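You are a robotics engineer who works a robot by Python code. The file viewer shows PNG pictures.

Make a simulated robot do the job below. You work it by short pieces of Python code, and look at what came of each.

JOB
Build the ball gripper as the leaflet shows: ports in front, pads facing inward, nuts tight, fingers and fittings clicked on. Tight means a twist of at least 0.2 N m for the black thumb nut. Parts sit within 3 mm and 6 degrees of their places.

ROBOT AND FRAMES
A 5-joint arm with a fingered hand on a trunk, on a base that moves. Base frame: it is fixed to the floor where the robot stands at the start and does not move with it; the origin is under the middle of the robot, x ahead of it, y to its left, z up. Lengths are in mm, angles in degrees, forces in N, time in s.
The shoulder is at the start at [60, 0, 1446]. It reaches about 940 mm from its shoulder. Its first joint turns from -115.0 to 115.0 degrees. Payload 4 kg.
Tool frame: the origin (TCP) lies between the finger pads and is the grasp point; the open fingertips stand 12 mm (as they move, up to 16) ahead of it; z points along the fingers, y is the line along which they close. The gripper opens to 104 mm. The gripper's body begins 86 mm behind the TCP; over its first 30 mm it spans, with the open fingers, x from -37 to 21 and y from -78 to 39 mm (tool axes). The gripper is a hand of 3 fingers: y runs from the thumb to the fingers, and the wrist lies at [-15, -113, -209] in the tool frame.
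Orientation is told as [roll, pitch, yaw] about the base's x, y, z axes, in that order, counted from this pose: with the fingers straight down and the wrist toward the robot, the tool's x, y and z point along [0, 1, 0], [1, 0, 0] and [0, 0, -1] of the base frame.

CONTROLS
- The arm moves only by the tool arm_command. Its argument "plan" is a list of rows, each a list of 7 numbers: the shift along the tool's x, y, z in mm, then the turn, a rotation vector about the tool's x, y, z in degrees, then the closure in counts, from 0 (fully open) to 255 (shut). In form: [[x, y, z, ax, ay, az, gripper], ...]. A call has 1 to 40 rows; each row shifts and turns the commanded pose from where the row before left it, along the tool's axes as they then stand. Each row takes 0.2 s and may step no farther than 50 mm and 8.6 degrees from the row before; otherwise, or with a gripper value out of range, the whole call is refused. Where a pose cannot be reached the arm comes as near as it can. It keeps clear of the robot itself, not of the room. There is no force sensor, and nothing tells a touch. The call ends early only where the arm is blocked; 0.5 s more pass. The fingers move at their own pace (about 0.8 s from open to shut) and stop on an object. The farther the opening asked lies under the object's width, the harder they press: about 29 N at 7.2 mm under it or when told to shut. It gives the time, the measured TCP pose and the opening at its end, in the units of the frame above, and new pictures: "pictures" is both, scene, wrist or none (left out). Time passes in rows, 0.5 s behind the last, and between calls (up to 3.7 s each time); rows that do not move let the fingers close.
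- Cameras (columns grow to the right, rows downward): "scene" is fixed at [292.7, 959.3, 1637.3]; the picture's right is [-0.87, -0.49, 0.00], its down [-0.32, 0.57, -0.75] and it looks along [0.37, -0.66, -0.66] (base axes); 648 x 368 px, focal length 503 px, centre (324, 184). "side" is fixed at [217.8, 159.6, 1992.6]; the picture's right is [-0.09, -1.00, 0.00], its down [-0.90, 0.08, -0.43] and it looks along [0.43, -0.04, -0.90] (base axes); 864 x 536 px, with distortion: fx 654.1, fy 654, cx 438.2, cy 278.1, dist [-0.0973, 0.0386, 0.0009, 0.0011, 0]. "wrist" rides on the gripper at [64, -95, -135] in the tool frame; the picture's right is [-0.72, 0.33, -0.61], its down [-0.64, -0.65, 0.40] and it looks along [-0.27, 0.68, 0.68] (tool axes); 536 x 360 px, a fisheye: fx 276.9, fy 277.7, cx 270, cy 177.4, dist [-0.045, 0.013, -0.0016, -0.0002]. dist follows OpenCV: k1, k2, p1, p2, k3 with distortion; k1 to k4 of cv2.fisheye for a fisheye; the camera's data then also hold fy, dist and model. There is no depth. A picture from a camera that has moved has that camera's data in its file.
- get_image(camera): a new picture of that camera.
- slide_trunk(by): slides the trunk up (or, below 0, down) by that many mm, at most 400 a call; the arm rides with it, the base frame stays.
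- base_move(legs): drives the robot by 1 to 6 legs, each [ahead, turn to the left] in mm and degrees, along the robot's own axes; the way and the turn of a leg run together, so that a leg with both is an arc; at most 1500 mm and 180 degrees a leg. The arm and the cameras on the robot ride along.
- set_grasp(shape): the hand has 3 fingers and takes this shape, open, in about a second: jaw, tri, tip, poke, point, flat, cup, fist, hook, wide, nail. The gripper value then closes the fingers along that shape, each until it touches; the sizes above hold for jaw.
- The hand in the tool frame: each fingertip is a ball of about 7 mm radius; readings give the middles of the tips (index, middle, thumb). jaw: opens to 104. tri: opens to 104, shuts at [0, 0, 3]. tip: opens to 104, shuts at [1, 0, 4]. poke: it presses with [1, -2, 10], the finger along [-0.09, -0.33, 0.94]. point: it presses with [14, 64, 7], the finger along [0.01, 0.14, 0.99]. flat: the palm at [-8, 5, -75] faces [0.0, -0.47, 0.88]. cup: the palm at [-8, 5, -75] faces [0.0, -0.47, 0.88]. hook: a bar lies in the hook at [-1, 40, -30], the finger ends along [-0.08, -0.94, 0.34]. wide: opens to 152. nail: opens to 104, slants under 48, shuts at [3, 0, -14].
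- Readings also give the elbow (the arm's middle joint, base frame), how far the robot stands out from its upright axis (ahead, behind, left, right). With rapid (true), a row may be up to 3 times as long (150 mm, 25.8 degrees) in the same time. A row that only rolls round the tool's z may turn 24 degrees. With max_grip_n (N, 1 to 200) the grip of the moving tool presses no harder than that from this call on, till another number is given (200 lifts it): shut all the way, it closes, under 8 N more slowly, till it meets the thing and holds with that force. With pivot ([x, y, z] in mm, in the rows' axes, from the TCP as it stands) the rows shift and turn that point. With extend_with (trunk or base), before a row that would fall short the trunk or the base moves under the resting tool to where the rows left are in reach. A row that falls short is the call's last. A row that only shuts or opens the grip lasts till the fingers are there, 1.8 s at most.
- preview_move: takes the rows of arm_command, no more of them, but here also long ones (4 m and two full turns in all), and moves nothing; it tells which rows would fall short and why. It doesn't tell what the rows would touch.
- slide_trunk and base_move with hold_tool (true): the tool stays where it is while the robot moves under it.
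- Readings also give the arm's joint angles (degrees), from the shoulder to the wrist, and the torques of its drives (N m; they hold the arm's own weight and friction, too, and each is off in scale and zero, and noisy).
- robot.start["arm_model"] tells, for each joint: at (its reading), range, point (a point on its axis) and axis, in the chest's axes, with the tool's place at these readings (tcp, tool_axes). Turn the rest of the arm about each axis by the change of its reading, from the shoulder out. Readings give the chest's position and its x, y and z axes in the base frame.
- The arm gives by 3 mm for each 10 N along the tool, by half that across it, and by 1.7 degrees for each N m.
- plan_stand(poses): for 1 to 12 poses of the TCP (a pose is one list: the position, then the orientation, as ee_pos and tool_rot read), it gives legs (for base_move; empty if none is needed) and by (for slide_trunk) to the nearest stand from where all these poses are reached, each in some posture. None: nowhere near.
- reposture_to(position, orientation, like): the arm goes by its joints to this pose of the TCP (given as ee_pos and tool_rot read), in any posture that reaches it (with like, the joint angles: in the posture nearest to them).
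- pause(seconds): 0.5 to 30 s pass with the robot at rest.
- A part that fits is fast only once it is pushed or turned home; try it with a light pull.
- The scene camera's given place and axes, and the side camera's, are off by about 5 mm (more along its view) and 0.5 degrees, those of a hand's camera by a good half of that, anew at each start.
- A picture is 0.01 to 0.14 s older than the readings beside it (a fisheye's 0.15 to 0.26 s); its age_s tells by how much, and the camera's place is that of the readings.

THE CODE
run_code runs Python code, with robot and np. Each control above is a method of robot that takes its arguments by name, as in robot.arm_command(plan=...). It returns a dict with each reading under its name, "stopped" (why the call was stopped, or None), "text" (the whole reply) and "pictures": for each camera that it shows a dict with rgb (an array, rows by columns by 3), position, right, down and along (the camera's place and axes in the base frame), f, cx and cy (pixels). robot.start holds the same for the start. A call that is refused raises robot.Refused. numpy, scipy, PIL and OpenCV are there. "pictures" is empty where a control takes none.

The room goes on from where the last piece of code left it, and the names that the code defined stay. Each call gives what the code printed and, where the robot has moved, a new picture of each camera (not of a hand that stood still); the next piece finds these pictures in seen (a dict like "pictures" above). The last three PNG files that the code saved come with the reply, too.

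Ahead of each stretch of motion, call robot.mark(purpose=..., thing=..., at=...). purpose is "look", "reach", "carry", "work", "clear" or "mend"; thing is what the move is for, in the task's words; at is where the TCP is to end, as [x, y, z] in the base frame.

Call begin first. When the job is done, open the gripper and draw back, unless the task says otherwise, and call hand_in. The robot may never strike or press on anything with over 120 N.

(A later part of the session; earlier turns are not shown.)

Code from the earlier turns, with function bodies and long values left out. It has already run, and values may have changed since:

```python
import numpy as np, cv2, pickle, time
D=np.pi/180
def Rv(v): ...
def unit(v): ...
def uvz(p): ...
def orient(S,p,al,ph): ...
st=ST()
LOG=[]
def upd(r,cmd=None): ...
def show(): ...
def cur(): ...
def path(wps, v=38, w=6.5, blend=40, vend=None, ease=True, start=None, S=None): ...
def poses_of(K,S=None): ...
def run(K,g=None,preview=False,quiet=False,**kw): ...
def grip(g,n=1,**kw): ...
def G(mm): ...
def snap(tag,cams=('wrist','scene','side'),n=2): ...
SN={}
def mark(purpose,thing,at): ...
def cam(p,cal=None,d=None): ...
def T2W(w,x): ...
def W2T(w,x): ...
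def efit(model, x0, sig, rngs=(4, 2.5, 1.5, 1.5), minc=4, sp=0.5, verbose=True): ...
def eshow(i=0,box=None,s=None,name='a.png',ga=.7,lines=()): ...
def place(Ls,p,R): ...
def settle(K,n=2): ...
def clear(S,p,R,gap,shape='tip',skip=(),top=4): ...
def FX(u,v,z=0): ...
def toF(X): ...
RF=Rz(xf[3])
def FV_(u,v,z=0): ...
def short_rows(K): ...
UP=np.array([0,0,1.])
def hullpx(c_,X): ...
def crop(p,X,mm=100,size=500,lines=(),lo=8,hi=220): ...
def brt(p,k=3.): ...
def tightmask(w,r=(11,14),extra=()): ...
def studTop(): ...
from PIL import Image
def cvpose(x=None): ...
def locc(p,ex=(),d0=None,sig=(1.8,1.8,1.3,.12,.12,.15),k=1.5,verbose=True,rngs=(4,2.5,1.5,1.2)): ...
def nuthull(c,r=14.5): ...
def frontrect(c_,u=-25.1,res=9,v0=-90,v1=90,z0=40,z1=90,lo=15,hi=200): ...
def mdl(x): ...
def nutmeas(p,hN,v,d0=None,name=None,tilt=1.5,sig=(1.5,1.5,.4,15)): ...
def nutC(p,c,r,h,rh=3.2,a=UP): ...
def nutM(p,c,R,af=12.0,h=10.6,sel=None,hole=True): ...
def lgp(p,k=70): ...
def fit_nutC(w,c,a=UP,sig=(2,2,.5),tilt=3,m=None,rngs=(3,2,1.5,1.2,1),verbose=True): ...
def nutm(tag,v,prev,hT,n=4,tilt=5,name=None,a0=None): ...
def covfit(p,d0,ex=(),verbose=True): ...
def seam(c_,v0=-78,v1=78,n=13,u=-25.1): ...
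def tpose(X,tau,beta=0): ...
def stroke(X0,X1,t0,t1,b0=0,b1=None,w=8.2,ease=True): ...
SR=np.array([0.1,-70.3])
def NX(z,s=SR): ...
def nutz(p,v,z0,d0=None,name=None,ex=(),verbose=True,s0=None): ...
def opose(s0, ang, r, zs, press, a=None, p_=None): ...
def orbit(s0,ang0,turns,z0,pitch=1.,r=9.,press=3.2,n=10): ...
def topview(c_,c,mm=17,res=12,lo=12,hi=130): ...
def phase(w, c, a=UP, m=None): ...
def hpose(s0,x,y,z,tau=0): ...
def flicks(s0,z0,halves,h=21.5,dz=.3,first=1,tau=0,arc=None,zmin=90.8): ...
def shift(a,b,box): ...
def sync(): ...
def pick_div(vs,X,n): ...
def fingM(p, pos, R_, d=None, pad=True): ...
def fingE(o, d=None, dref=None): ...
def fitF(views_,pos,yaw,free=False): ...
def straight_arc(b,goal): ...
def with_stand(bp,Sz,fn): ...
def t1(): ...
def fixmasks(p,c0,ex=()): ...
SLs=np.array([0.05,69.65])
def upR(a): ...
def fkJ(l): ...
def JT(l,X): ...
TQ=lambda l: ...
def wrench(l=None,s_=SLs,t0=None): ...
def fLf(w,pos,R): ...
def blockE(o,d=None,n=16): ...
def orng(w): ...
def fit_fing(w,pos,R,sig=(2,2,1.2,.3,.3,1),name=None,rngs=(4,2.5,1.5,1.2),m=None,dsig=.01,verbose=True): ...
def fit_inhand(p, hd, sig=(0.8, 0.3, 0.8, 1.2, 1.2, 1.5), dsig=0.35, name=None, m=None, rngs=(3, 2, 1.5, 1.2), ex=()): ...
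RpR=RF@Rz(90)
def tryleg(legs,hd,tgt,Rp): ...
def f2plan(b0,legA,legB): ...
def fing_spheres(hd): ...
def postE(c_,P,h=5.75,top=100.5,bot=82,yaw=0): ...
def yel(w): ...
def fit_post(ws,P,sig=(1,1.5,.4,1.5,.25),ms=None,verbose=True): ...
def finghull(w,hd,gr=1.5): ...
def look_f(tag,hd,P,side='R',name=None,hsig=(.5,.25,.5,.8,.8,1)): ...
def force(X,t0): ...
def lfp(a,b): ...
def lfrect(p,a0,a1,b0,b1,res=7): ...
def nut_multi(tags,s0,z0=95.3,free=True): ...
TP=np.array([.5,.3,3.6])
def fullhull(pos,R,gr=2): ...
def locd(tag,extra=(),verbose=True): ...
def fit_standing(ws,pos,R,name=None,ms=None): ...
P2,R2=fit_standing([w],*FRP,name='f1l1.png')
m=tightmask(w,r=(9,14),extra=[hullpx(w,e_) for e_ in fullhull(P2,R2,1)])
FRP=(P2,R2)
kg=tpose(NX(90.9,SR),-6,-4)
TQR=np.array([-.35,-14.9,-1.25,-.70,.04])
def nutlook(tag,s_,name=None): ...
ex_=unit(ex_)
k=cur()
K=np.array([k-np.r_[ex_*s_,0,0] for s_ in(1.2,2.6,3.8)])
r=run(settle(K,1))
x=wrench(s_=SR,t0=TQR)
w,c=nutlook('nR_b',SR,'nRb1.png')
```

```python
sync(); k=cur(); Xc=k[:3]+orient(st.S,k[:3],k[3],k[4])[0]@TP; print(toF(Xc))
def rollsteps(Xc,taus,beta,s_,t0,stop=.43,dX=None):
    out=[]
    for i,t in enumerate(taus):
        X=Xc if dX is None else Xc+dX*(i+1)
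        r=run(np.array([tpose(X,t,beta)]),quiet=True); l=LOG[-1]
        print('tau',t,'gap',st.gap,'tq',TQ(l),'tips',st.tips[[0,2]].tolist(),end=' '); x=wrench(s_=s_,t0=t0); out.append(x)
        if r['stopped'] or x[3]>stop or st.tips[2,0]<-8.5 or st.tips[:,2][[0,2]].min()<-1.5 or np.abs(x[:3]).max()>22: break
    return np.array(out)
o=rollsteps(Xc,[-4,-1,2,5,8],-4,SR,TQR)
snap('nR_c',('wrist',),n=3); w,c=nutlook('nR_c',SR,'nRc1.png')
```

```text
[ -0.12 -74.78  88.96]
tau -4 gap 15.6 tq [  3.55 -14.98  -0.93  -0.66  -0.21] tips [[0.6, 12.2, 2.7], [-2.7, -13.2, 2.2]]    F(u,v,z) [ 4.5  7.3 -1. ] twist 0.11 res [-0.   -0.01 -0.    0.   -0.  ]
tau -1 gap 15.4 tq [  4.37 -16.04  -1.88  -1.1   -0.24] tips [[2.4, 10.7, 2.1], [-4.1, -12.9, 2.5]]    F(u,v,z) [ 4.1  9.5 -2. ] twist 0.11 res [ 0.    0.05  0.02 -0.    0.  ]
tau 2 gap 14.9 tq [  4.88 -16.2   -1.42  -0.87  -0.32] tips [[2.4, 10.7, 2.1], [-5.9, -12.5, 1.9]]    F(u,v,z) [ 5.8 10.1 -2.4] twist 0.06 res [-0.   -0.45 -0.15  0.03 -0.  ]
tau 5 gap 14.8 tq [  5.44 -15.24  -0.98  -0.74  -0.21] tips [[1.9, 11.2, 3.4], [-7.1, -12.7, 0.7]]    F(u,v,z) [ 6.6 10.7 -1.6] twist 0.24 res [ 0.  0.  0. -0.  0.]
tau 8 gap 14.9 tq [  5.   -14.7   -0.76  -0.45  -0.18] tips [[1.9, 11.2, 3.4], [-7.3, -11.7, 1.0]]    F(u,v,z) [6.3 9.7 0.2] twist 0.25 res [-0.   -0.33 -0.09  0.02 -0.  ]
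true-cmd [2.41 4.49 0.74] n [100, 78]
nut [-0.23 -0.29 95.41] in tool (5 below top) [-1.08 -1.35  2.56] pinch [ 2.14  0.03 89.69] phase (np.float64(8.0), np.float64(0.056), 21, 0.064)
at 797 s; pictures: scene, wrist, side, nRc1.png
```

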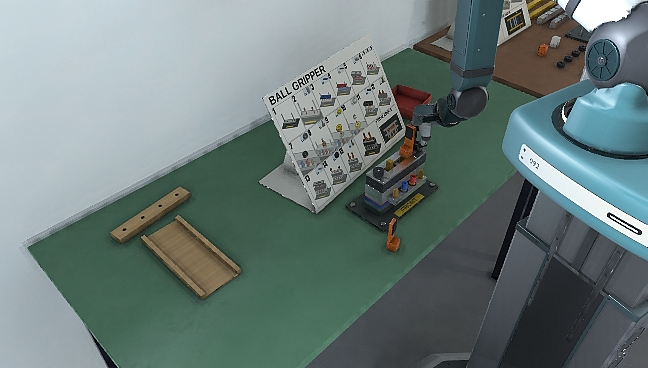

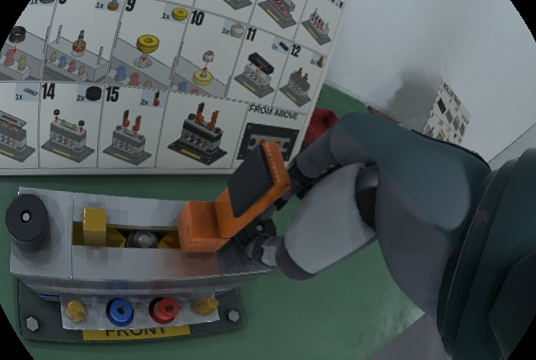

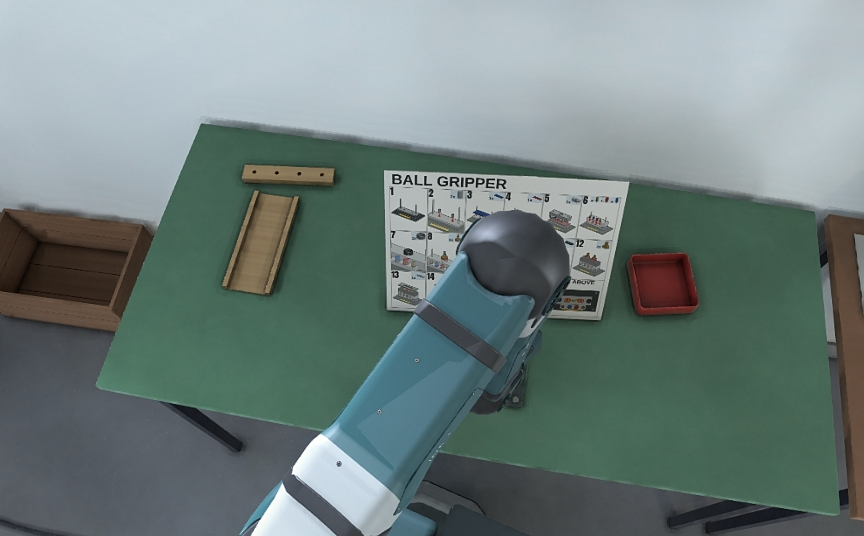

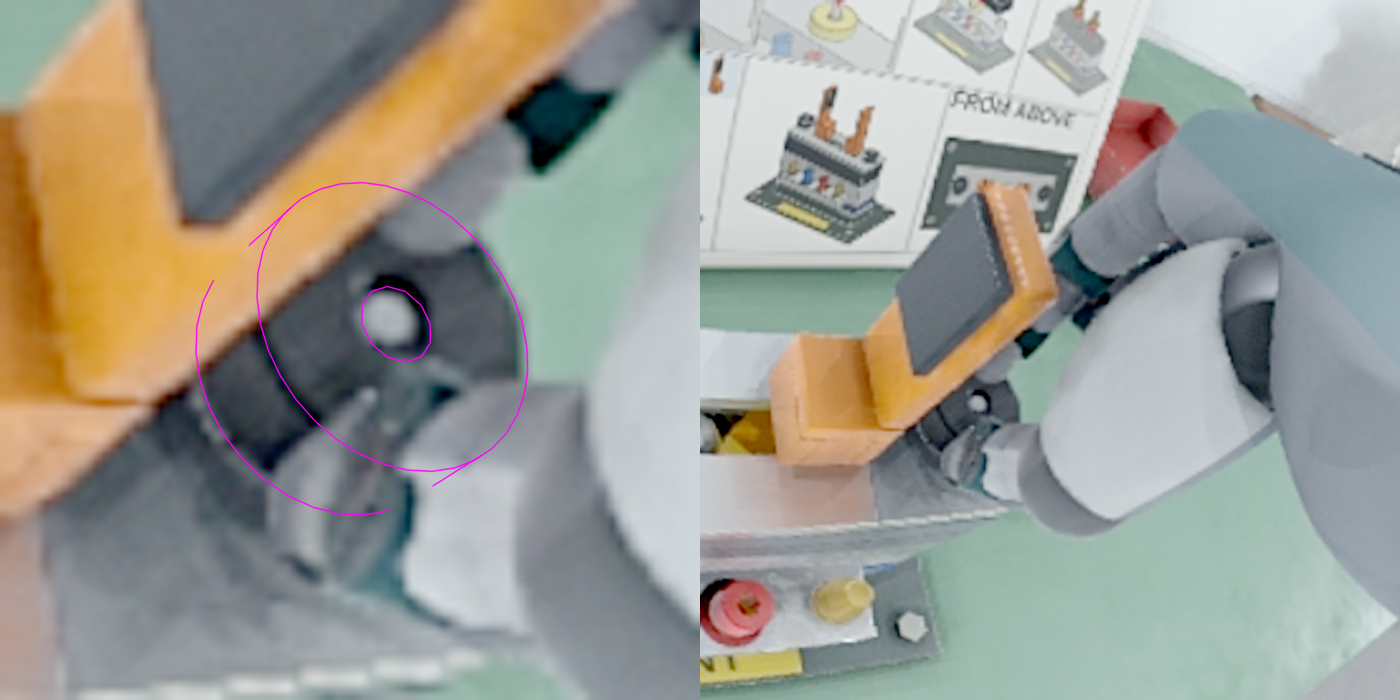

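```python
for i in range(3):
    r=robot.get_image(camera='side'); print({k:r[k] for k in r if k in('joint torques','clock','finger_gap','fingertips')}, list(r.keys()) if i==0 else '')
r=robot.preview_move(plan=[[0,0,0,0,0,0,255]]); print({k:r[k] for k in r if k in('joint torques','clock','finger_gap','fingertips')}); print(r['text'][:900])
for l in LOG:
    if 662<l['clock']<669 or 736<l['clock']<764 or l['clock']>790: print(round(l['clock'],1),l['finger_gap'],l['fingertips'],l['joint torques'])
```

```text
{} ['stopped', 'text', 'taken', 'pictures']
{} 
{} 
{}
every row is in reach
fingertips at the last pose, as now bent (base frame): [[578.0, -8.0, 924.0], [553.0, -5.0, 983.0], [557.0, 5.0, 923.0]]
662.7 33.6 [[0.0, 22.8, 4.3], [-8.9, -4.5, -46.8], [-0.2, -23.8, 2.6]] [-0.26, -14.4, 0.28, -0.31, 0.19, -0.73, 0.09]
663.8 21.3 [[0.7, 14.6, 3.0], [-9.1, -4.0, -49.1], [-0.4, -17.7, 1.7]] [-0.13, -14.19, 0.36, 0.56, 0.18, -0.69, 0.02]
666.5 16.1 [[0.6, 16.1, 3.6], [-7.8, -1.8, -59.0], [-4.8, -17.8, 2.2]] [-0.85, -15.48, 0.42, -0.34, 0.14, -0.53, 0.32]
668.8 4.9 [[1.1, 5.2, 3.5], [-8.2, -3.4, -58.8], [12.0, 13.1, -8.1]] [1.73, -7.9, 0.5, 9.4, 0.17, 2.58, -0.46]
736.2 35.1 [[0.3, 24.9, 4.0], [-8.5, -4.0, -46.0], [0.3, -24.7, 2.6]] [-0.47, -14.89, 0.42, -0.83, 0.18, -0.71, 0.06]
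737.3 22.5 [[0.4, 16.2, 4.6], [-9.1, -4.2, -48.0], [-0.3, -18.2, 1.6]] [-0.43, -14.36, 0.46, -0.49, 0.15, -0.76, 0.06]
740.0 17.6 [[0.4, 15.2, 4.2], [-7.9, -3.6, -57.5], [-1.2, -16.6, 1.7]] [0.12, -15.18, 0.42, -1.09, 0.15, -0.54, 0.05]
741.8 15.2 [[1.1, 13.6, 3.5], [-7.9, -3.6, -57.5], [-0.9, -14.0, 2.2]] [0.51, -14.67, 0.45, 0.5, 0.14, -0.21, 0.02]
743.5 8.7 [[2.2, 13.7, 5.2], [-7.9, -3.6, -57.5], [-9.0, -8.4, 1.0]] [2.07, -9.38, 0.51, 0.91, 0.13, 1.17, -0.22]
747.2 33.7 [[0.9, 24.2, 4.8], [-8.9, -3.6, -47.0], [-0.2, -24.9, 3.2]] [-0.09, -14.41, 0.63, -1.68, 0.14, -0.46, 0.03]
748.3 30.7 [[0.6, 21.7, 4.2], [-8.9, -3.6, -47.0], [0.0, -22.7, 3.6]] [0.16, -13.46, 0.45, -1.48, 0.14, -0.28, -0.02]
749.6 13.6 [[0.9, 12.9, 3.8], [-9.9, -3.2, -47.1], [-0.4, -15.5, 3.9]] [1.05, -12.37, 0.39, -0.69, 0.13, 0.5, -0.08]
751.3 5.9 [[1.7, 10.0, 4.4], [-8.0, -2.7, -59.9], [-10.8, -12.4, 1.0]] [2.24, -12.65, 0.44, 0.41, 0.19, 0.16, -0.22]
754.1 38.2 [[0.2, 26.1, 3.6], [-8.3, -4.2, -46.0], [0.4, -27.6, 3.1]] [-0.62, -15.26, 0.36, -1.54, 0.15, -0.65, 0.01]
755.0 96.0 [[8.1, 57.1, 3.1], [-8.7, 54.1, 5.0], [-0.2, -59.1, 2.4]] [-0.24, -15.53, 0.53, -1.73, 0.15, -0.7, 0.04]
758.0 39.6 [[7.8, 26.0, 4.3], [-8.8, 27.3, 4.4], [0.3, -26.0, 3.1]] [-0.44, -15.31, 0.41, -1.48, 0.15, -0.64, 0.02]
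760.3 16.2 [[7.6, 13.8, 2.9], [-8.8, 14.2, 4.2], [0.3, -17.1, 3.3]] [-1.74, -17.37, 0.38, -1.74, 0.15, -0.98, 0.21]
761.7 14.6 [[9.1, 13.5, 3.4], [-9.5, 14.3, 3.7], [-3.3, -16.4, 1.2]] [0.11, -16.75, 0.42, -2.86, 0.17, -0.93, 0.28]
763.1 13.4 [[6.9, 12.2, 2.7], [-14.7, 10.4, 3.1], [-0.6, -14.5, 1.8]] [-0.31, -16.48, 0.45, -1.15, 0.15, -0.72, 0.24]
790.8 33.1 [[0.2, 24.3, 3.8], [-9.5, -3.6, -46.5], [-0.5, -24.8, 3.3]] [-0.55, -15.14, 0.64, -1.32, 0.15, -0.7, 0.03]
791.9 22.1 [[0.4, 13.8, 3.2], [-10.0, -3.4, -53.9], [-1.9, -15.5, 1.9]] [0.85, -13.42, 0.5, -0.94, 0.16, 0.28, -0.1]
792.9 15.8 [[1.4, 11.8, 2.1], [-8.6, -2.6, -57.9], [-4.0, -13.1, 2.6]] [0.51, -15.53, 0.48, -1.43, 0.14, -0.78, 0.01]
793.9 15.6 [[0.6, 12.2, 2.7], [-8.4, -2.0, -59.2], [-2.7, -13.2, 2.2]] [2.84, -15.09, 0.54, -1.07, 0.15, -0.61, -0.23]
794.4 15.6 [[0.6, 12.2, 2.7], [-8.4, -2.0, -59.2], [-2.7, -13.2, 2.2]] [3.55, -14.98, 0.3, -0.93, 0.15, -0.66, -0.21]
795.0 15.4 [[2.4, 10.7, 2.1], [-8.4, -2.0, -59.2], [-4.1, -12.9, 2.5]] [4.37, -16.04, 0.37, -1.88, 0.19, -1.1, -0.24]
795.8 14.9 [[2.4, 10.7, 2.1], [-8.4, -2.0, -59.2], [-5.9, -12.5, 1.9]] [4.88, -16.2, 0.48, -1.42, 0.16, -0.87, -0.32]
796.4 14.8 [[1.9, 11.2, 3.4], [-8.4, -2.0, -59.2], [-7.1, -12.7, 0.7]] [5.44, -15.24, 0.32, -0.98, 0.15, -0.74, -0.21]
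797.1 14.9 [[1.9, 11.2, 3.4], [-8.4, -2.0, -59.2], [-7.3, -11.7, 1.0]] [5.0, -14.7, 0.43, -0.76, 0.13, -0.45, -0.18]
at 797 s; pictures: scene, wrist, side
```

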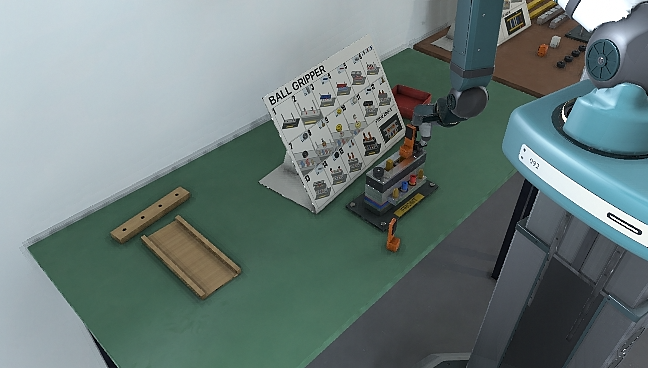

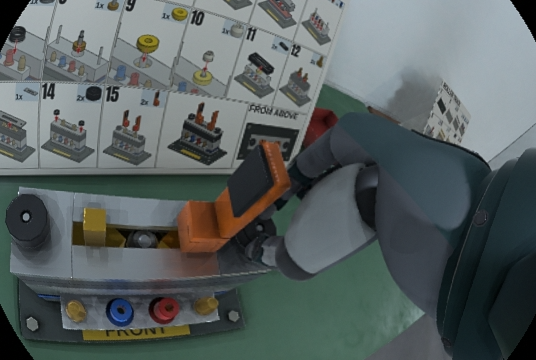

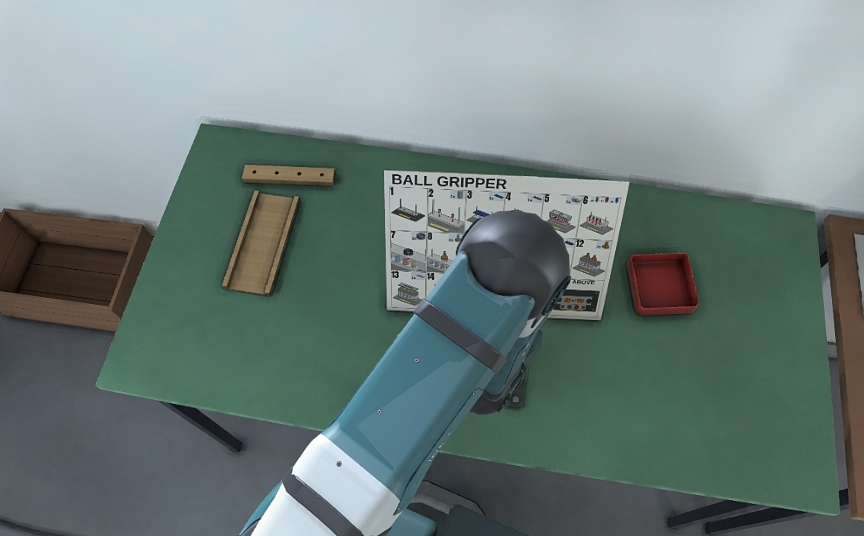

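```python
def tipcirc(w,r=7):
    L=[]
    for t in w['tips'][[0,2]]:
        c=T2W(w,t); d=unit(c-w['position']); e1=unit(np.cross(d,UP)); e2=np.cross(d,e1); a=np.linspace(0,2*np.pi,40)[:,None]; L.append(c+r*(np.cos(a)*e1+np.sin(a)*e2))
    return L
ims=[]
for t,s_ in [('nu41',SR),('nv16',SLs),('nL_b',SLs),('nL_e',SLs),('nR_b',SR),('nR_c',SR)]:
    w=cam(SN[t]['wrist']); c=FX(*s_,95.4)
    ims.append(crop(w,c-[0,0,2],26,520,lines=tipcirc(w)+nutC(w,c,12.3,10.4),lo=8,hi=170))
    print(t,[ (toF(T2W(w,x))-np.r_[s_,0]).round(1).tolist() for x in w['tips'][[0,2]]])
Image.fromarray(np.vstack([np.hstack(ims[:3]),np.hstack(ims[3:])])).save('pin1.png')
for t in('nR_a','nR_b','nR_c'): fit_standing([cam(SN[t]['wrist'])],FX(0,-31.5,83),RpR)
```

```text
nu41 [[16.3, -0.6, 91.2], [-18.0, 1.1, 92.4]]
nv16 [[14.2, 4.1, 90.1], [-16.5, -4.5, 91.6]]
nL_b [[9.9, 6.5, 89.7], [-9.1, -10.8, 92.7]]
nL_e [[10.4, 13.8, 90.9], [-16.3, -4.6, 92.9]]
nR_b [[11.2, -4.7, 91.7], [-13.9, 0.7, 90.8]]
nR_c [[11.6, -5.5, 90.7], [-12.4, 0.9, 90.5]]
finger at F [  1.06 -31.9   81.88] rot [ 1.77  0.77 -1.81] sd [0.22 0.16 0.35 0.3  0.28 0.31] [111]
finger at F [  0.92 -31.87  82.41] rot [ 1.59  0.24 -0.62] sd [0.21 0.16 0.35 0.28 0.25 0.3 ] [111]
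finger at F [  1.05 -31.75  82.4 ] rot [0.21 0.21 0.14] sd [0.09 0.1  0.26 0.17 0.2  0.32] [141]
at 797 s; pictures: pin1.png
```

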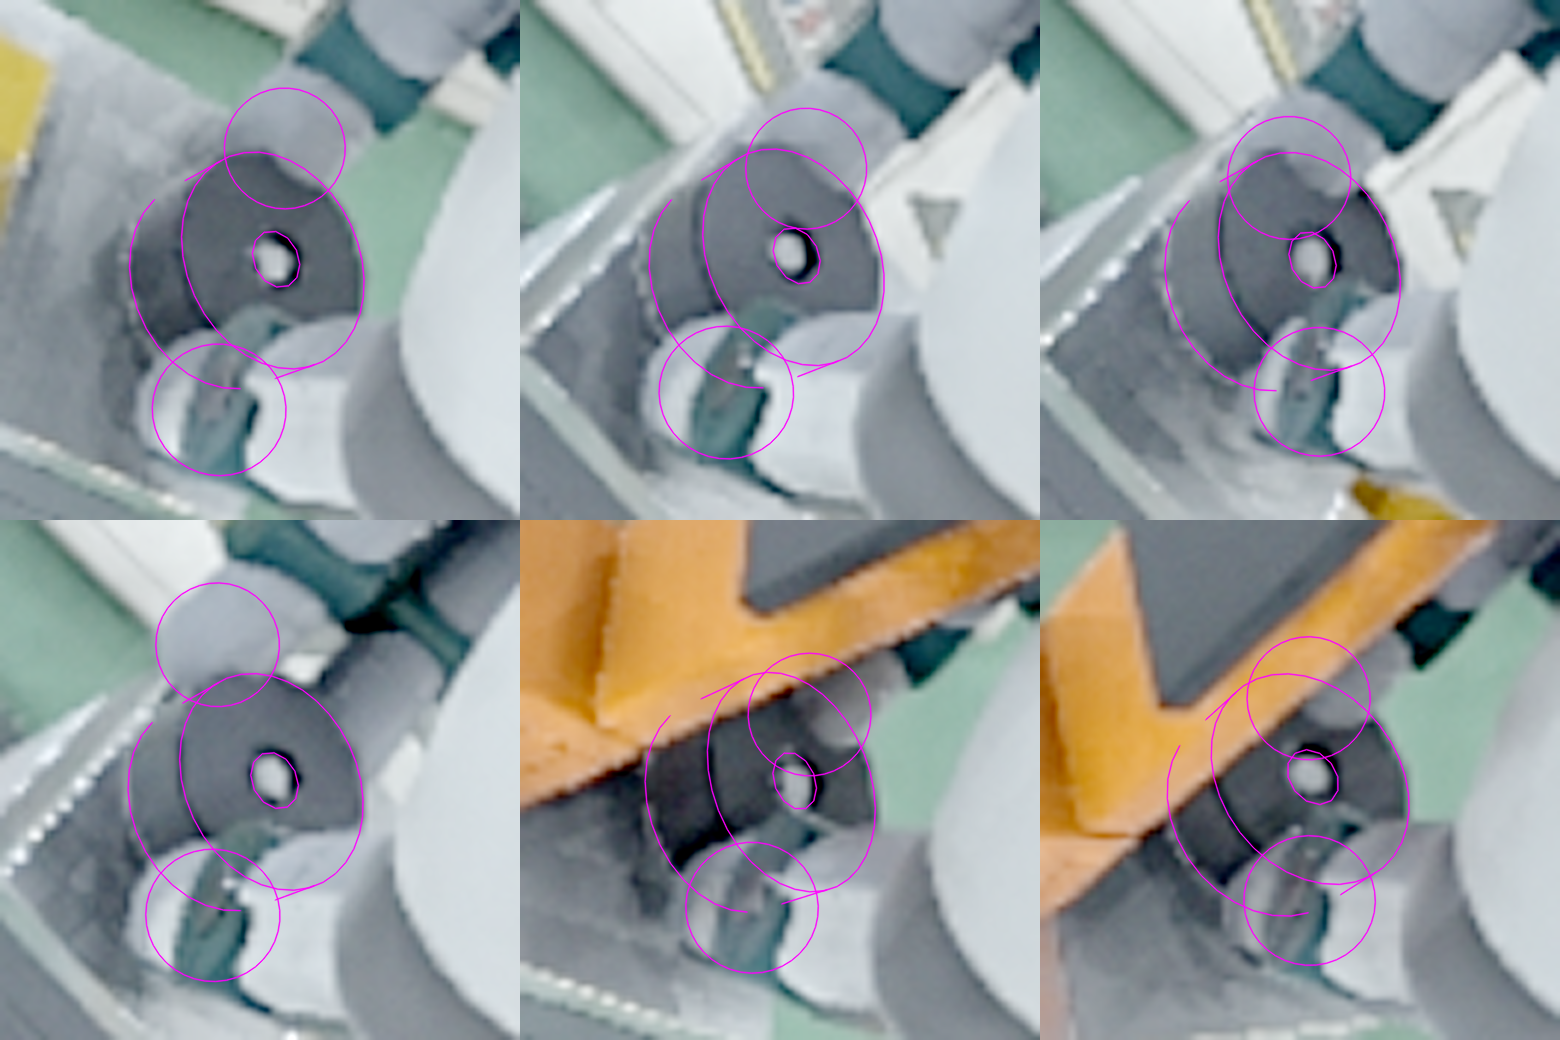

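```python
cp0=st.cp.copy(); sync()
def tipsF(w,s_): return [(round(float(np.hypot(*q[:2])),1),round(float(np.degrees(np.arctan2(q[1],q[0]))),0),round(float(q[2]),1)) for q in [toF(T2W(w,x))-np.r_[s_,0] for x in w['tips'][[0,2]]]]
def dragsteps(ds,s_,t0,Fmax=27):
    for d in ds:
        ex_=st.cR[:,0].copy(); ex_[2]=0; ex_=unit(ex_); k=cur(); k[:3]-=ex_*d
        r=run(np.array([k]),quiet=True); l=LOG[-1]
        print('gap',st.gap,'tq',TQ(l),'tips',st.tips[[0,2]].tolist(),end=' '); x=wrench(s_=s_,t0=t0); Fx=(RF@x[:3])@ex_; print('      Fx %.1f'%Fx); sync()
        if r['stopped'] or Fx>Fmax or st.tips[0,0]>6.5 or st.tips[:,2][[0,2]].min()<-1.5: break
dragsteps([2.5,2.5,2.5],SR,TQR)
snap('nR_d',('wrist',),n=3); w,c=nutlook('nR_d',SR,'nRd1.png'); print(tipsF(w,SR),'before',tipsF(cam(SN['nR_c']['wrist']),SR),tipsF(cam(SN['nR_b']['wrist']),SR))
```

```text
gap 14.5 tq [  6.3  -14.18   0.04  -0.28  -0.25] tips [[1.9, 11.2, 3.4], [-6.1, -12.2, 1.8]]    F(u,v,z) [ 9.1 11.5 -0.7] twist 0.30 res [-0.   -0.1  -0.03  0.01 -0.  ]
      Fx 14.6
gap 14.2 tq [ 10.57 -14.89  -0.73  -0.57  -0.54] tips [[1.9, 11.2, 3.4], [-3.6, -12.3, 1.4]]    F(u,v,z) [12.5 20.5 -0.9] twist 0.28 res [-0.   -0.13 -0.03  0.01 -0.  ]
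      Fx 23.8
gap 13.7 tq [ 14.51 -14.69   0.11  -0.4   -0.77] tips [[3.0, 10.6, 3.6], [-3.6, -12.3, 1.4]]    F(u,v,z) [18.4 27.2 -2.4] twist 0.37 res [-0.   -0.1  -0.03  0.01 -0.  ]
      Fx 32.8
true-cmd [4.54 2.39 1.18] n [90, 58]
nut [-0.14  0.22 94.8 ] in tool (5 below top) [ 7.   -4.64  4.49] pinch [-0.34 -7.98 90.13] phase (np.float64(26.4), np.float64(0.352), 24, 0.142)
[(15.5, -53.0, 91.1), (13.5, -165.0, 90.9)] before [(12.8, -25.0, 90.7), (12.4, 176.0, 90.5)] [(12.1, -23.0, 91.7), (13.9, 177.0, 90.8)]
at 799 s; pictures: scene, wrist, side, nRd1.png
```

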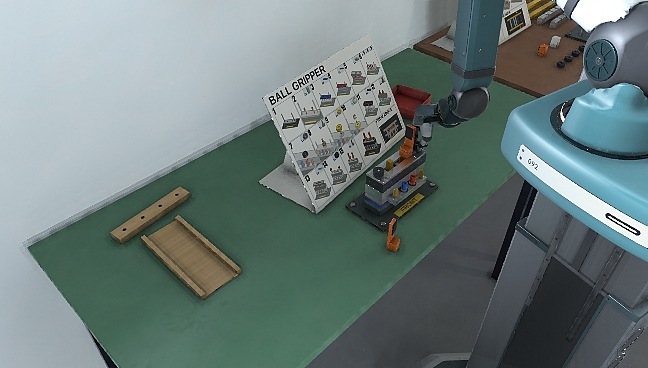

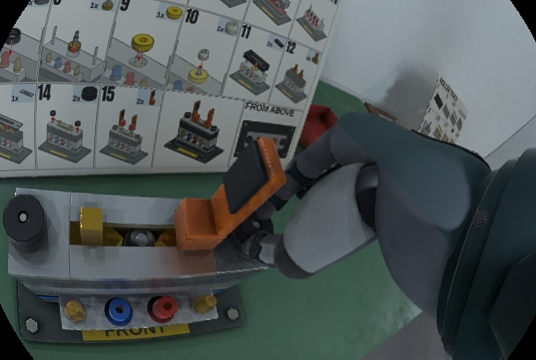

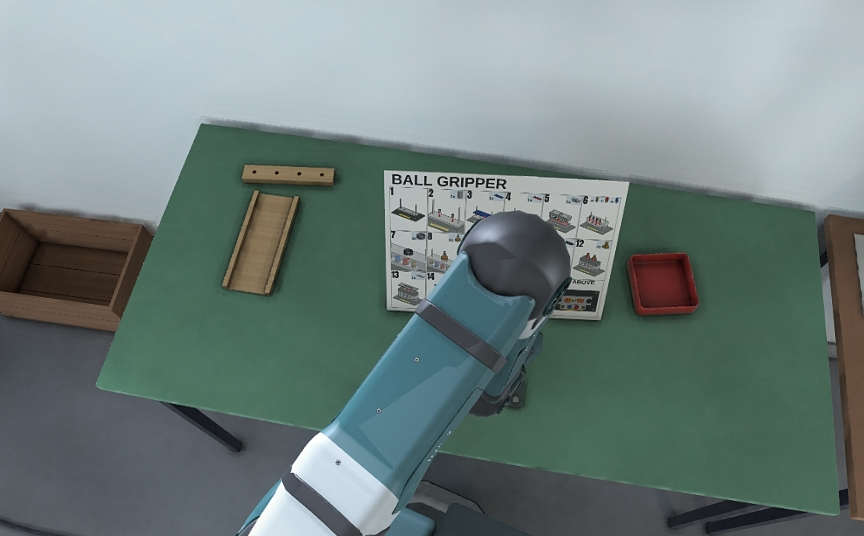

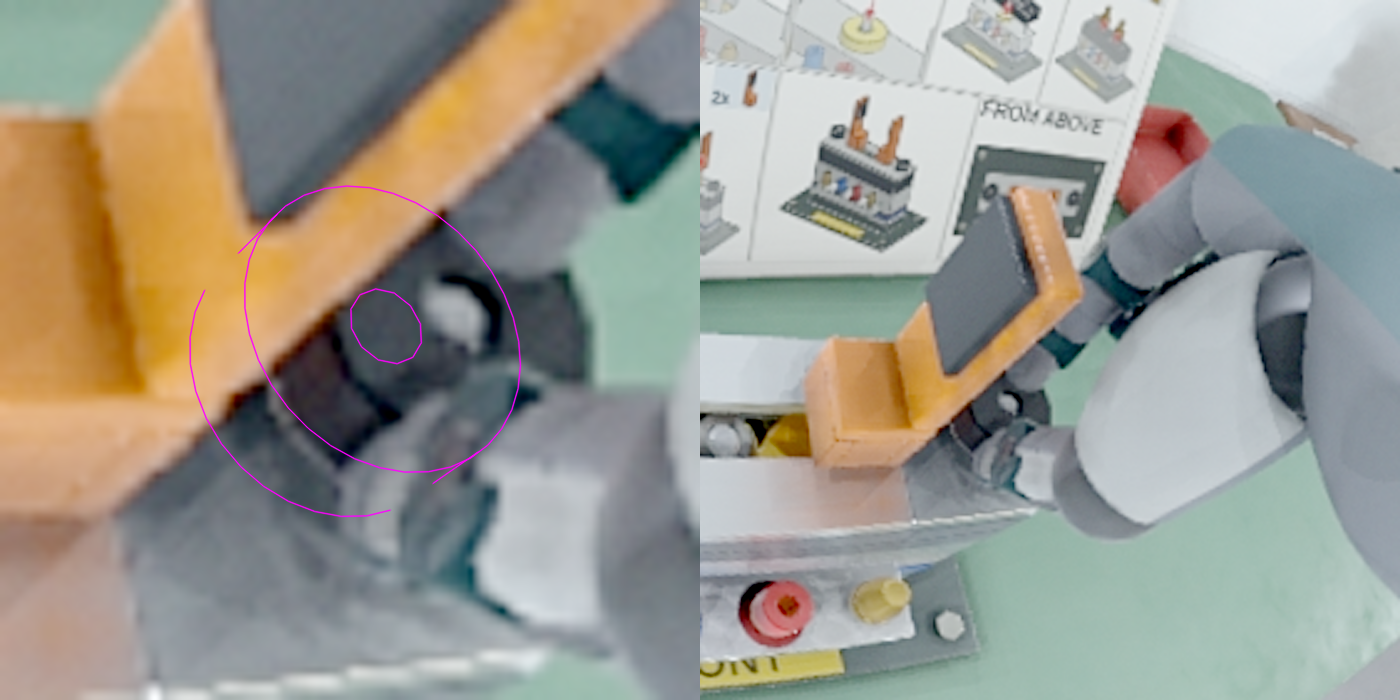

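```python
show()
def locd(tag,extra=(),verbose=True,f=0.):
    p=SN[tag]['wrist']; p.pop('d',None)
    d0=np.r_[(p['cp']-p['tp'])*f+FV_(0,.3,1.2),np.array([.3,.15,.1])]
    w=locc(p,fullhull(*FRP)+[nuthull(FX(0,70,95.5))]+list(extra),d0=d0,verbose=False,sig=(1.6,1.6,1.2,.2,.2,.3))
    if verbose: print('true-cmd',(toF(w['tp'])-toF(w['cp'])).round(2),'d',p['d'].round(2),'n',[int(d_[2].sum()) for d_ in efit.dat])
    return w
w=locd('nR_d'); eshow(0,name='nRd2.png',s=4,box=(0,130,330,350))
for t in('nR_b','nR_c','nR_d'):
    w,c=nutlook(t,SR,'nRd3.png'); print(t,tipsF(w,SR))
```

```text
t 798.7 stop=None p [569.9   1.9 926.6] uvz [550.25 148.38 926.6 ] err(uvz) [3.78 8.4  0.29] erot [-0.09 -0.    1.09] gap 13.7
   al,ph,psi,off [ 41.72  11.7  -43.79  -0.11] S [ 152.73  343.09 1365.4 ] head 61.7 q [105.4  64.4 123.4 -49.4  11.9] tq [ 14.51 -14.69   0.11  -0.4   -0.77] tips [[3.0, 10.6, 3.6], [-8.4, -2.0, -59.2], [-3.6, -12.3, 1.4]]
true-cmd [5.12 8.88 0.1 ] d [ 1.42  0.13 -0.2   0.38  0.44 -0.04] n [102, 69]
true-cmd [-0.1   3.43  1.18] d [-0.94  0.58  1.52  0.31 -0.23 -0.12] n [99, 50]
nut [ 0.05 -0.22 95.68] in tool (5 below top) [1.33 0.41 2.98] pinch [-0.31 -1.03 90.13] phase (np.float64(29.7), np.float64(0.233), 34, 0.109)
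nR_b [(11.9, -24.0, 91.9), (14.2, 178.0, 90.9)]
true-cmd [2.48 4.6  0.73] d [0.56 0.88 1.24 0.03 0.41 0.38] n [99, 67]
nut [-0.17 -0.21 95.33] in tool (5 below top) [-1.1  -1.33  2.63] pinch [ 2.21  0.14 89.67] phase (np.float64(9.4), np.float64(0.051), 20, 0.066)
nR_c [(12.8, -25.0, 90.7), (12.3, 175.0, 90.5)]
true-cmd [5.12 8.88 0.1 ] d [ 1.42  0.13 -0.2   0.38  0.44 -0.04] n [102, 69]
nut [ 0.28  0.07 95.25] in tool (5 below top) [ 1.91 -0.55  2.51] pinch [ 0.23 -1.49 89.04] phase (np.float64(21.6), np.float64(0.037), 30, 0.123)
nR_d [(11.5, -31.0, 90.0), (12.8, 167.0, 89.9)]
at 799 s; pictures: nRd2.png, nRd3.png
```

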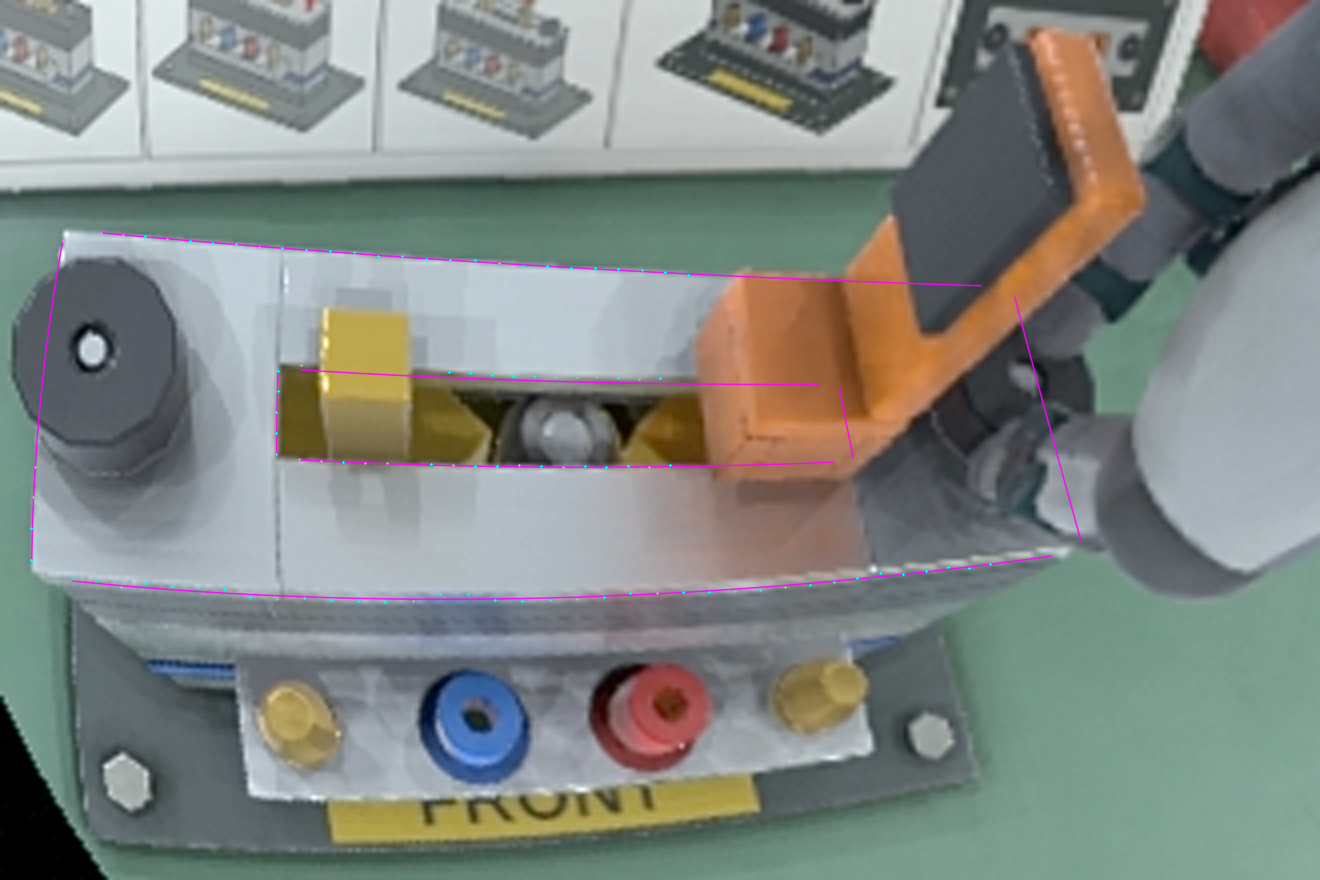

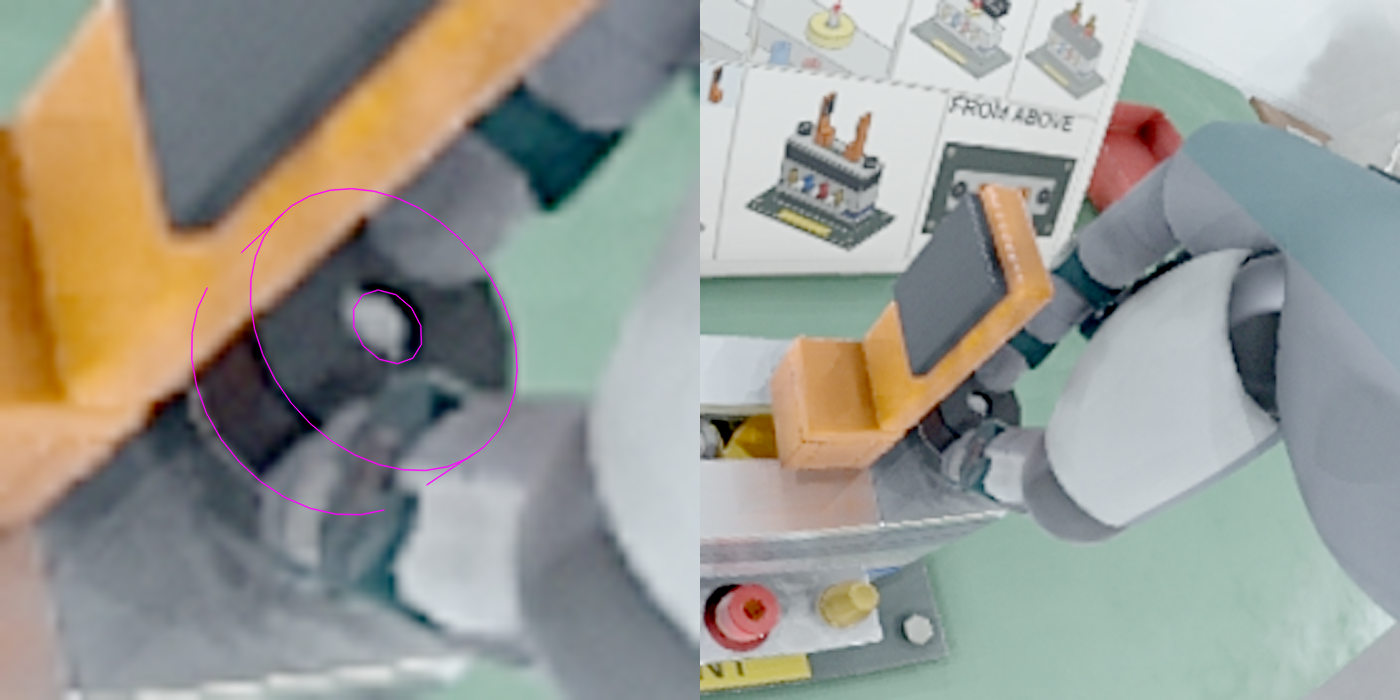

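```python
dragsteps([1.6],SR,TQR,Fmax=45)
snap('nR_e',('wrist',),n=3); w,c=nutlook('nR_e',SR,'nRe1.png'); print(tipsF(w,SR))
```

```text
gap 13.7 tq [ 16.69 -13.81   0.16  -0.23  -0.88] tips [[3.0, 10.6, 3.6], [-3.6, -12.3, 1.4]]    F(u,v,z) [20.3 31.5 -0.4] twist 0.46 res [ 0.    0.07  0.02 -0.    0.  ]
      Fx 37.3
true-cmd [5.85 9.61 0.25] d [0.81 0.4  0.75 0.38 0.47 0.13] n [101, 69]
nut [ 0.81  0.21 95.47] in tool (5 below top) [ 2.93 -0.32  2.59] pinch [-0.05 -2.01 89.19] phase (np.float64(23.5), np.float64(0.077), 30, 0.072)
[(11.5, -34.0, 90.2), (12.9, 169.0, 90.0)]
at 799 s; pictures: scene, wrist, side, nRe1.png
```

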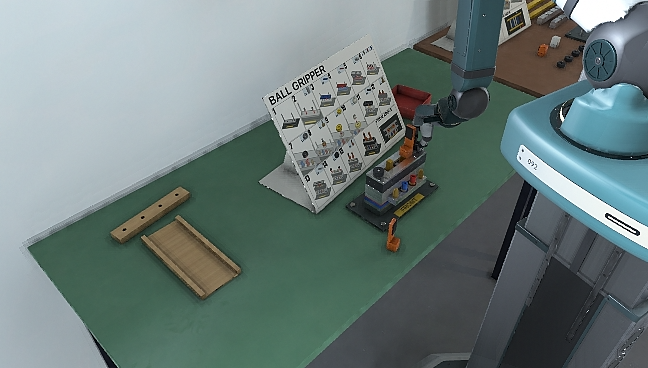

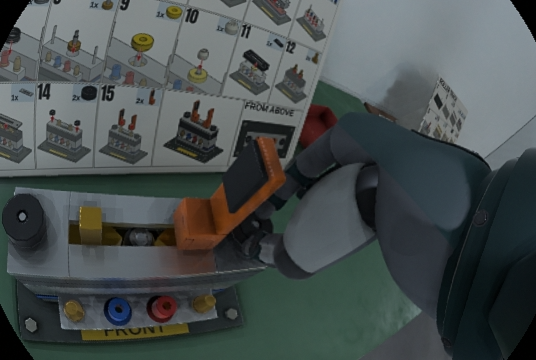

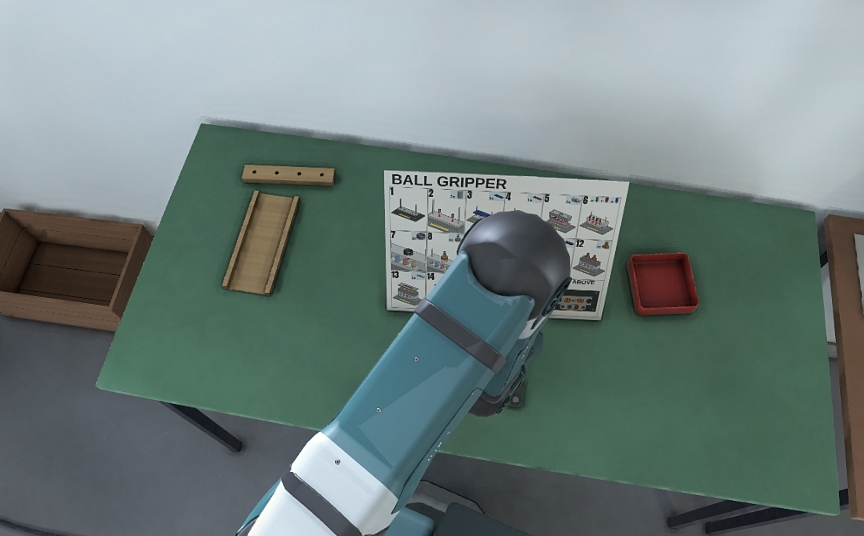

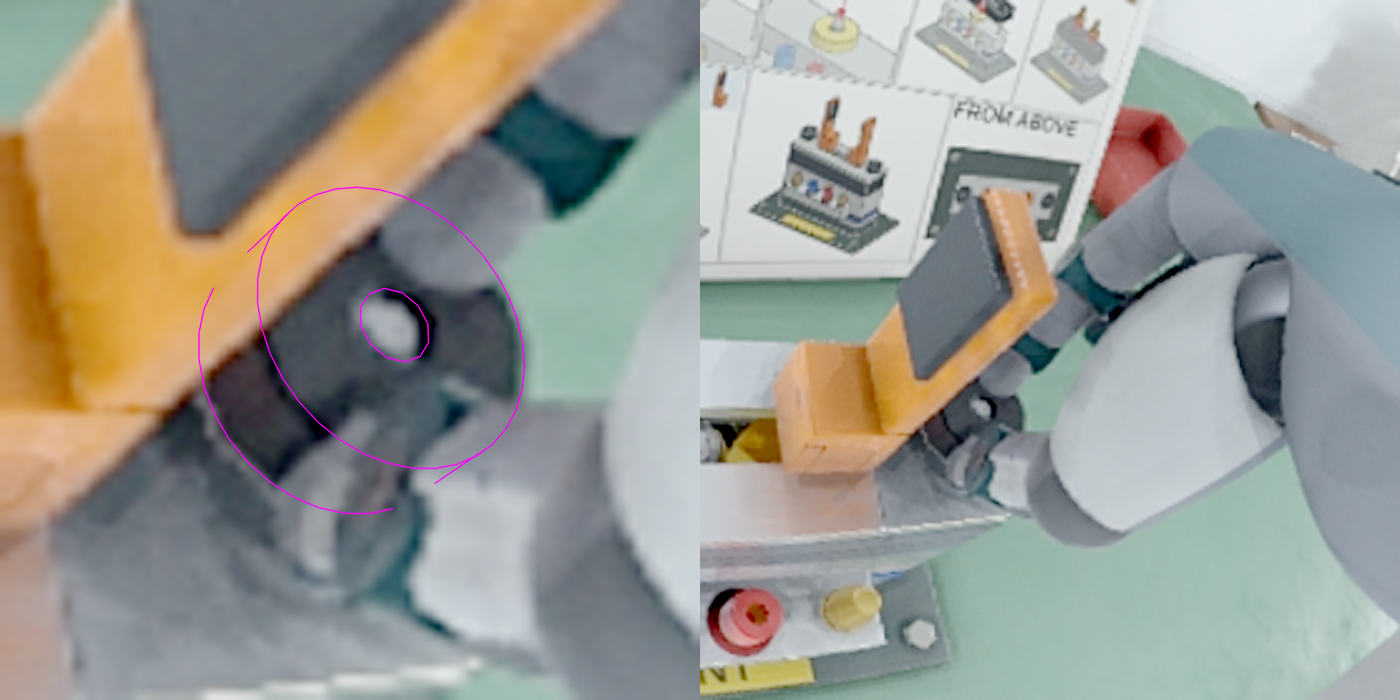

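```python
cp0=st.cp.copy(); sync(); print(uvz(cp0-st.cp))
ex_=st.cR[:,0].copy(); ex_[2]=0; ex_=unit(ex_); k=cur(); k[:3]=cp0
Ku=np.array([k+np.r_[ex_*s_,0,0] for s_ in(3.5,7.5,10,10.8,10.8,10.8)])
ks=Ku[-1].copy(); BIAS=np.array([0,.5,1.3])
k1=tpose(NX(128,SR)+FV_(0,-6,0),-5,-4); k2=tpose(NX(186,SR)+FV_(0,-2,0),-6,-3); k3=tpose(NX(176,SLs),-6,-2); kg=tpose(NX(91.3,SLs),-6,-2)
k2b=tpose(FX(0,0,186),-6,-2)
K=path([(x[:3],x[3],x[4]) for x in(k1,k2,k2b,tpose(NX(150,SLs),-6,-2),kg)],v=30,w=7,blend=[15,22,30,30],start=ks)
for k_ in K: p_,R_=poses_of([k_])[0]; print(toF(k_[:3]).round(1),clear(st.S,p_,R_,36,'tip',('table',),2)[0])
print(short_rows(np.vstack([Ku,K])))
```

```text
[0. 0. 0.]
[ -0.1 -74.4  98.4] [(-0.6, 'nutR', 'thumb'), (3.0, 'stack', 'thumb')]
[ -0.2 -75.3 110.4] [(4.3, 'nutR', 'thumb'), (6.8, 'fRblade', 'thumb')]
[ -0.4 -76.3 123.5] [(11.6, 'fRblade', 'thumb'), (15.9, 'nutR', 'thumb')]
[ -0.5 -75.4 149.4] [(17.1, 'fRblade', 'thumb'), (36.6, 'fRblock', 'thumb')]
[ -0.4 -71.  178.6] [(17.7, 'fRblade', 'thumb'), (61.2, 'fRblock', 'thumb')]
[ -0.4 -44.7 188.8] [(17.2, 'fRblade', 'thumb'), (68.7, 'fRblock', 'thumb')]
[ -0.4 -14.9 188.4] [(20.7, 'fRblade', 'index'), (69.3, 'fRblock', 'thumb')]
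[ -0.4  13.9 181.2] [(38.8, 'fRblade', 'index'), (69.3, 'fRblock', 'index')]
[ -0.4  40.4 167.8] [(56.9, 'postL', 'thumb'), (61.4, 'nutL', 'thumb')]
[ -0.4  62.5 148.3] [(40.9, 'nutL', 'thumb'), (45.6, 'postL', 'thumb')]
[ -0.4  69.  121.5] [(16.3, 'nutL', 'thumb'), (27.2, 'stack', 'thumb')]
[ -0.4  69.  102.9] [(4.9, 'nutL', 'index'), (8.6, 'stack', 'thumb')]
[-0.4 69.  93.6] [(-0.7, 'stack', 'thumb'), (4.5, 'nutL', 'index')]
([], 'every row is in reach')
at 799 s; pictures: scene, wrist, side
```

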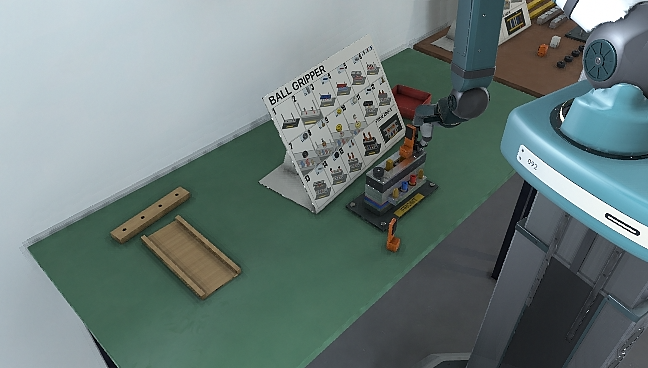

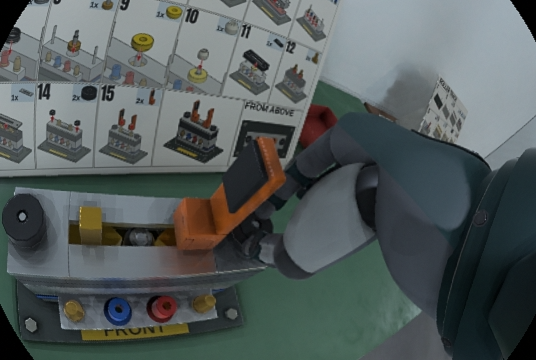

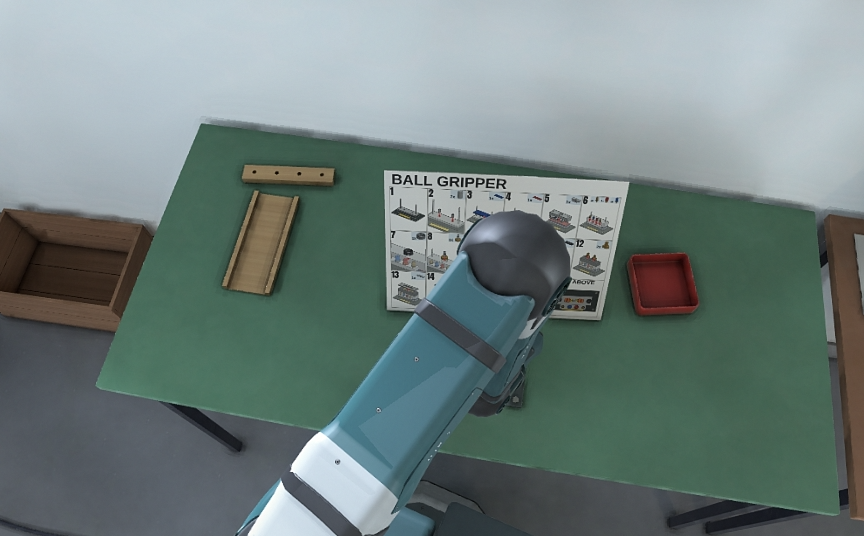

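```python
Ku=np.array([k+np.r_[ex_*s_,0,0]+np.r_[FV_(-.12*s_,.1*s_,0),0,0]*(s_>9) +np.r_[0,0,.5*(s_>9),0,0] for s_ in(3.5,7.5,10.5,12,12,12)]); print(toF(Ku[-1][:3]))
mark('clear','black thumb nut',FX(0,-72,186))
r=run(Ku,g=[255,255,G(38),G(38),G(38),G(38)]); wrench(s_=SR,t0=TQR); sync()
snap('nR_f',('wrist',),n=3); w,c=nutlook('nR_f',SR,'nRf1.png'); print(tipsF(w,SR))
```

```text
[ -0.68 -71.84  92.92]
t 800.8 stop=None p [569.8   3.2 927.5] uvz [549.82 149.61 927.5 ] err(uvz) [-1.77  0.36  0.69] erot [0.39 0.14 0.16] gap 40.8
   al,ph,psi,off [ 41.36  12.12 -43.05  -0.12] S [ 149.48  339.19 1367.69] head 61.6 q [104.7  64.1 123.6 -49.   12. ] tq [ -0.18 -15.31  -1.47  -0.62   0.01] tips [[0.4, 27.6, 4.0], [-7.9, -3.3, -47.6], [-0.8, -27.1, 2.6]]
   F(u,v,z) [-0.   0.5  0.7] twist -0.01 res [-0.   -0.6  -0.16  0.04 -0.  ]
true-cmd [-0.67  0.81  0.83] d [1.17 0.15 0.14 0.26 0.4  0.08] n [96, 73]
nut [ 0.64  0.05 95.37] in tool (5 below top) [1.42 0.97 3.67] pinch [-0.46 -0.27 90.28] phase (np.float64(22.8), np.float64(0.193), 85, 0.1)
[(27.1, -39.0, 91.4), (27.7, 146.0, 89.5)]
at 801 s; pictures: scene, wrist, side, nRf1.png
```

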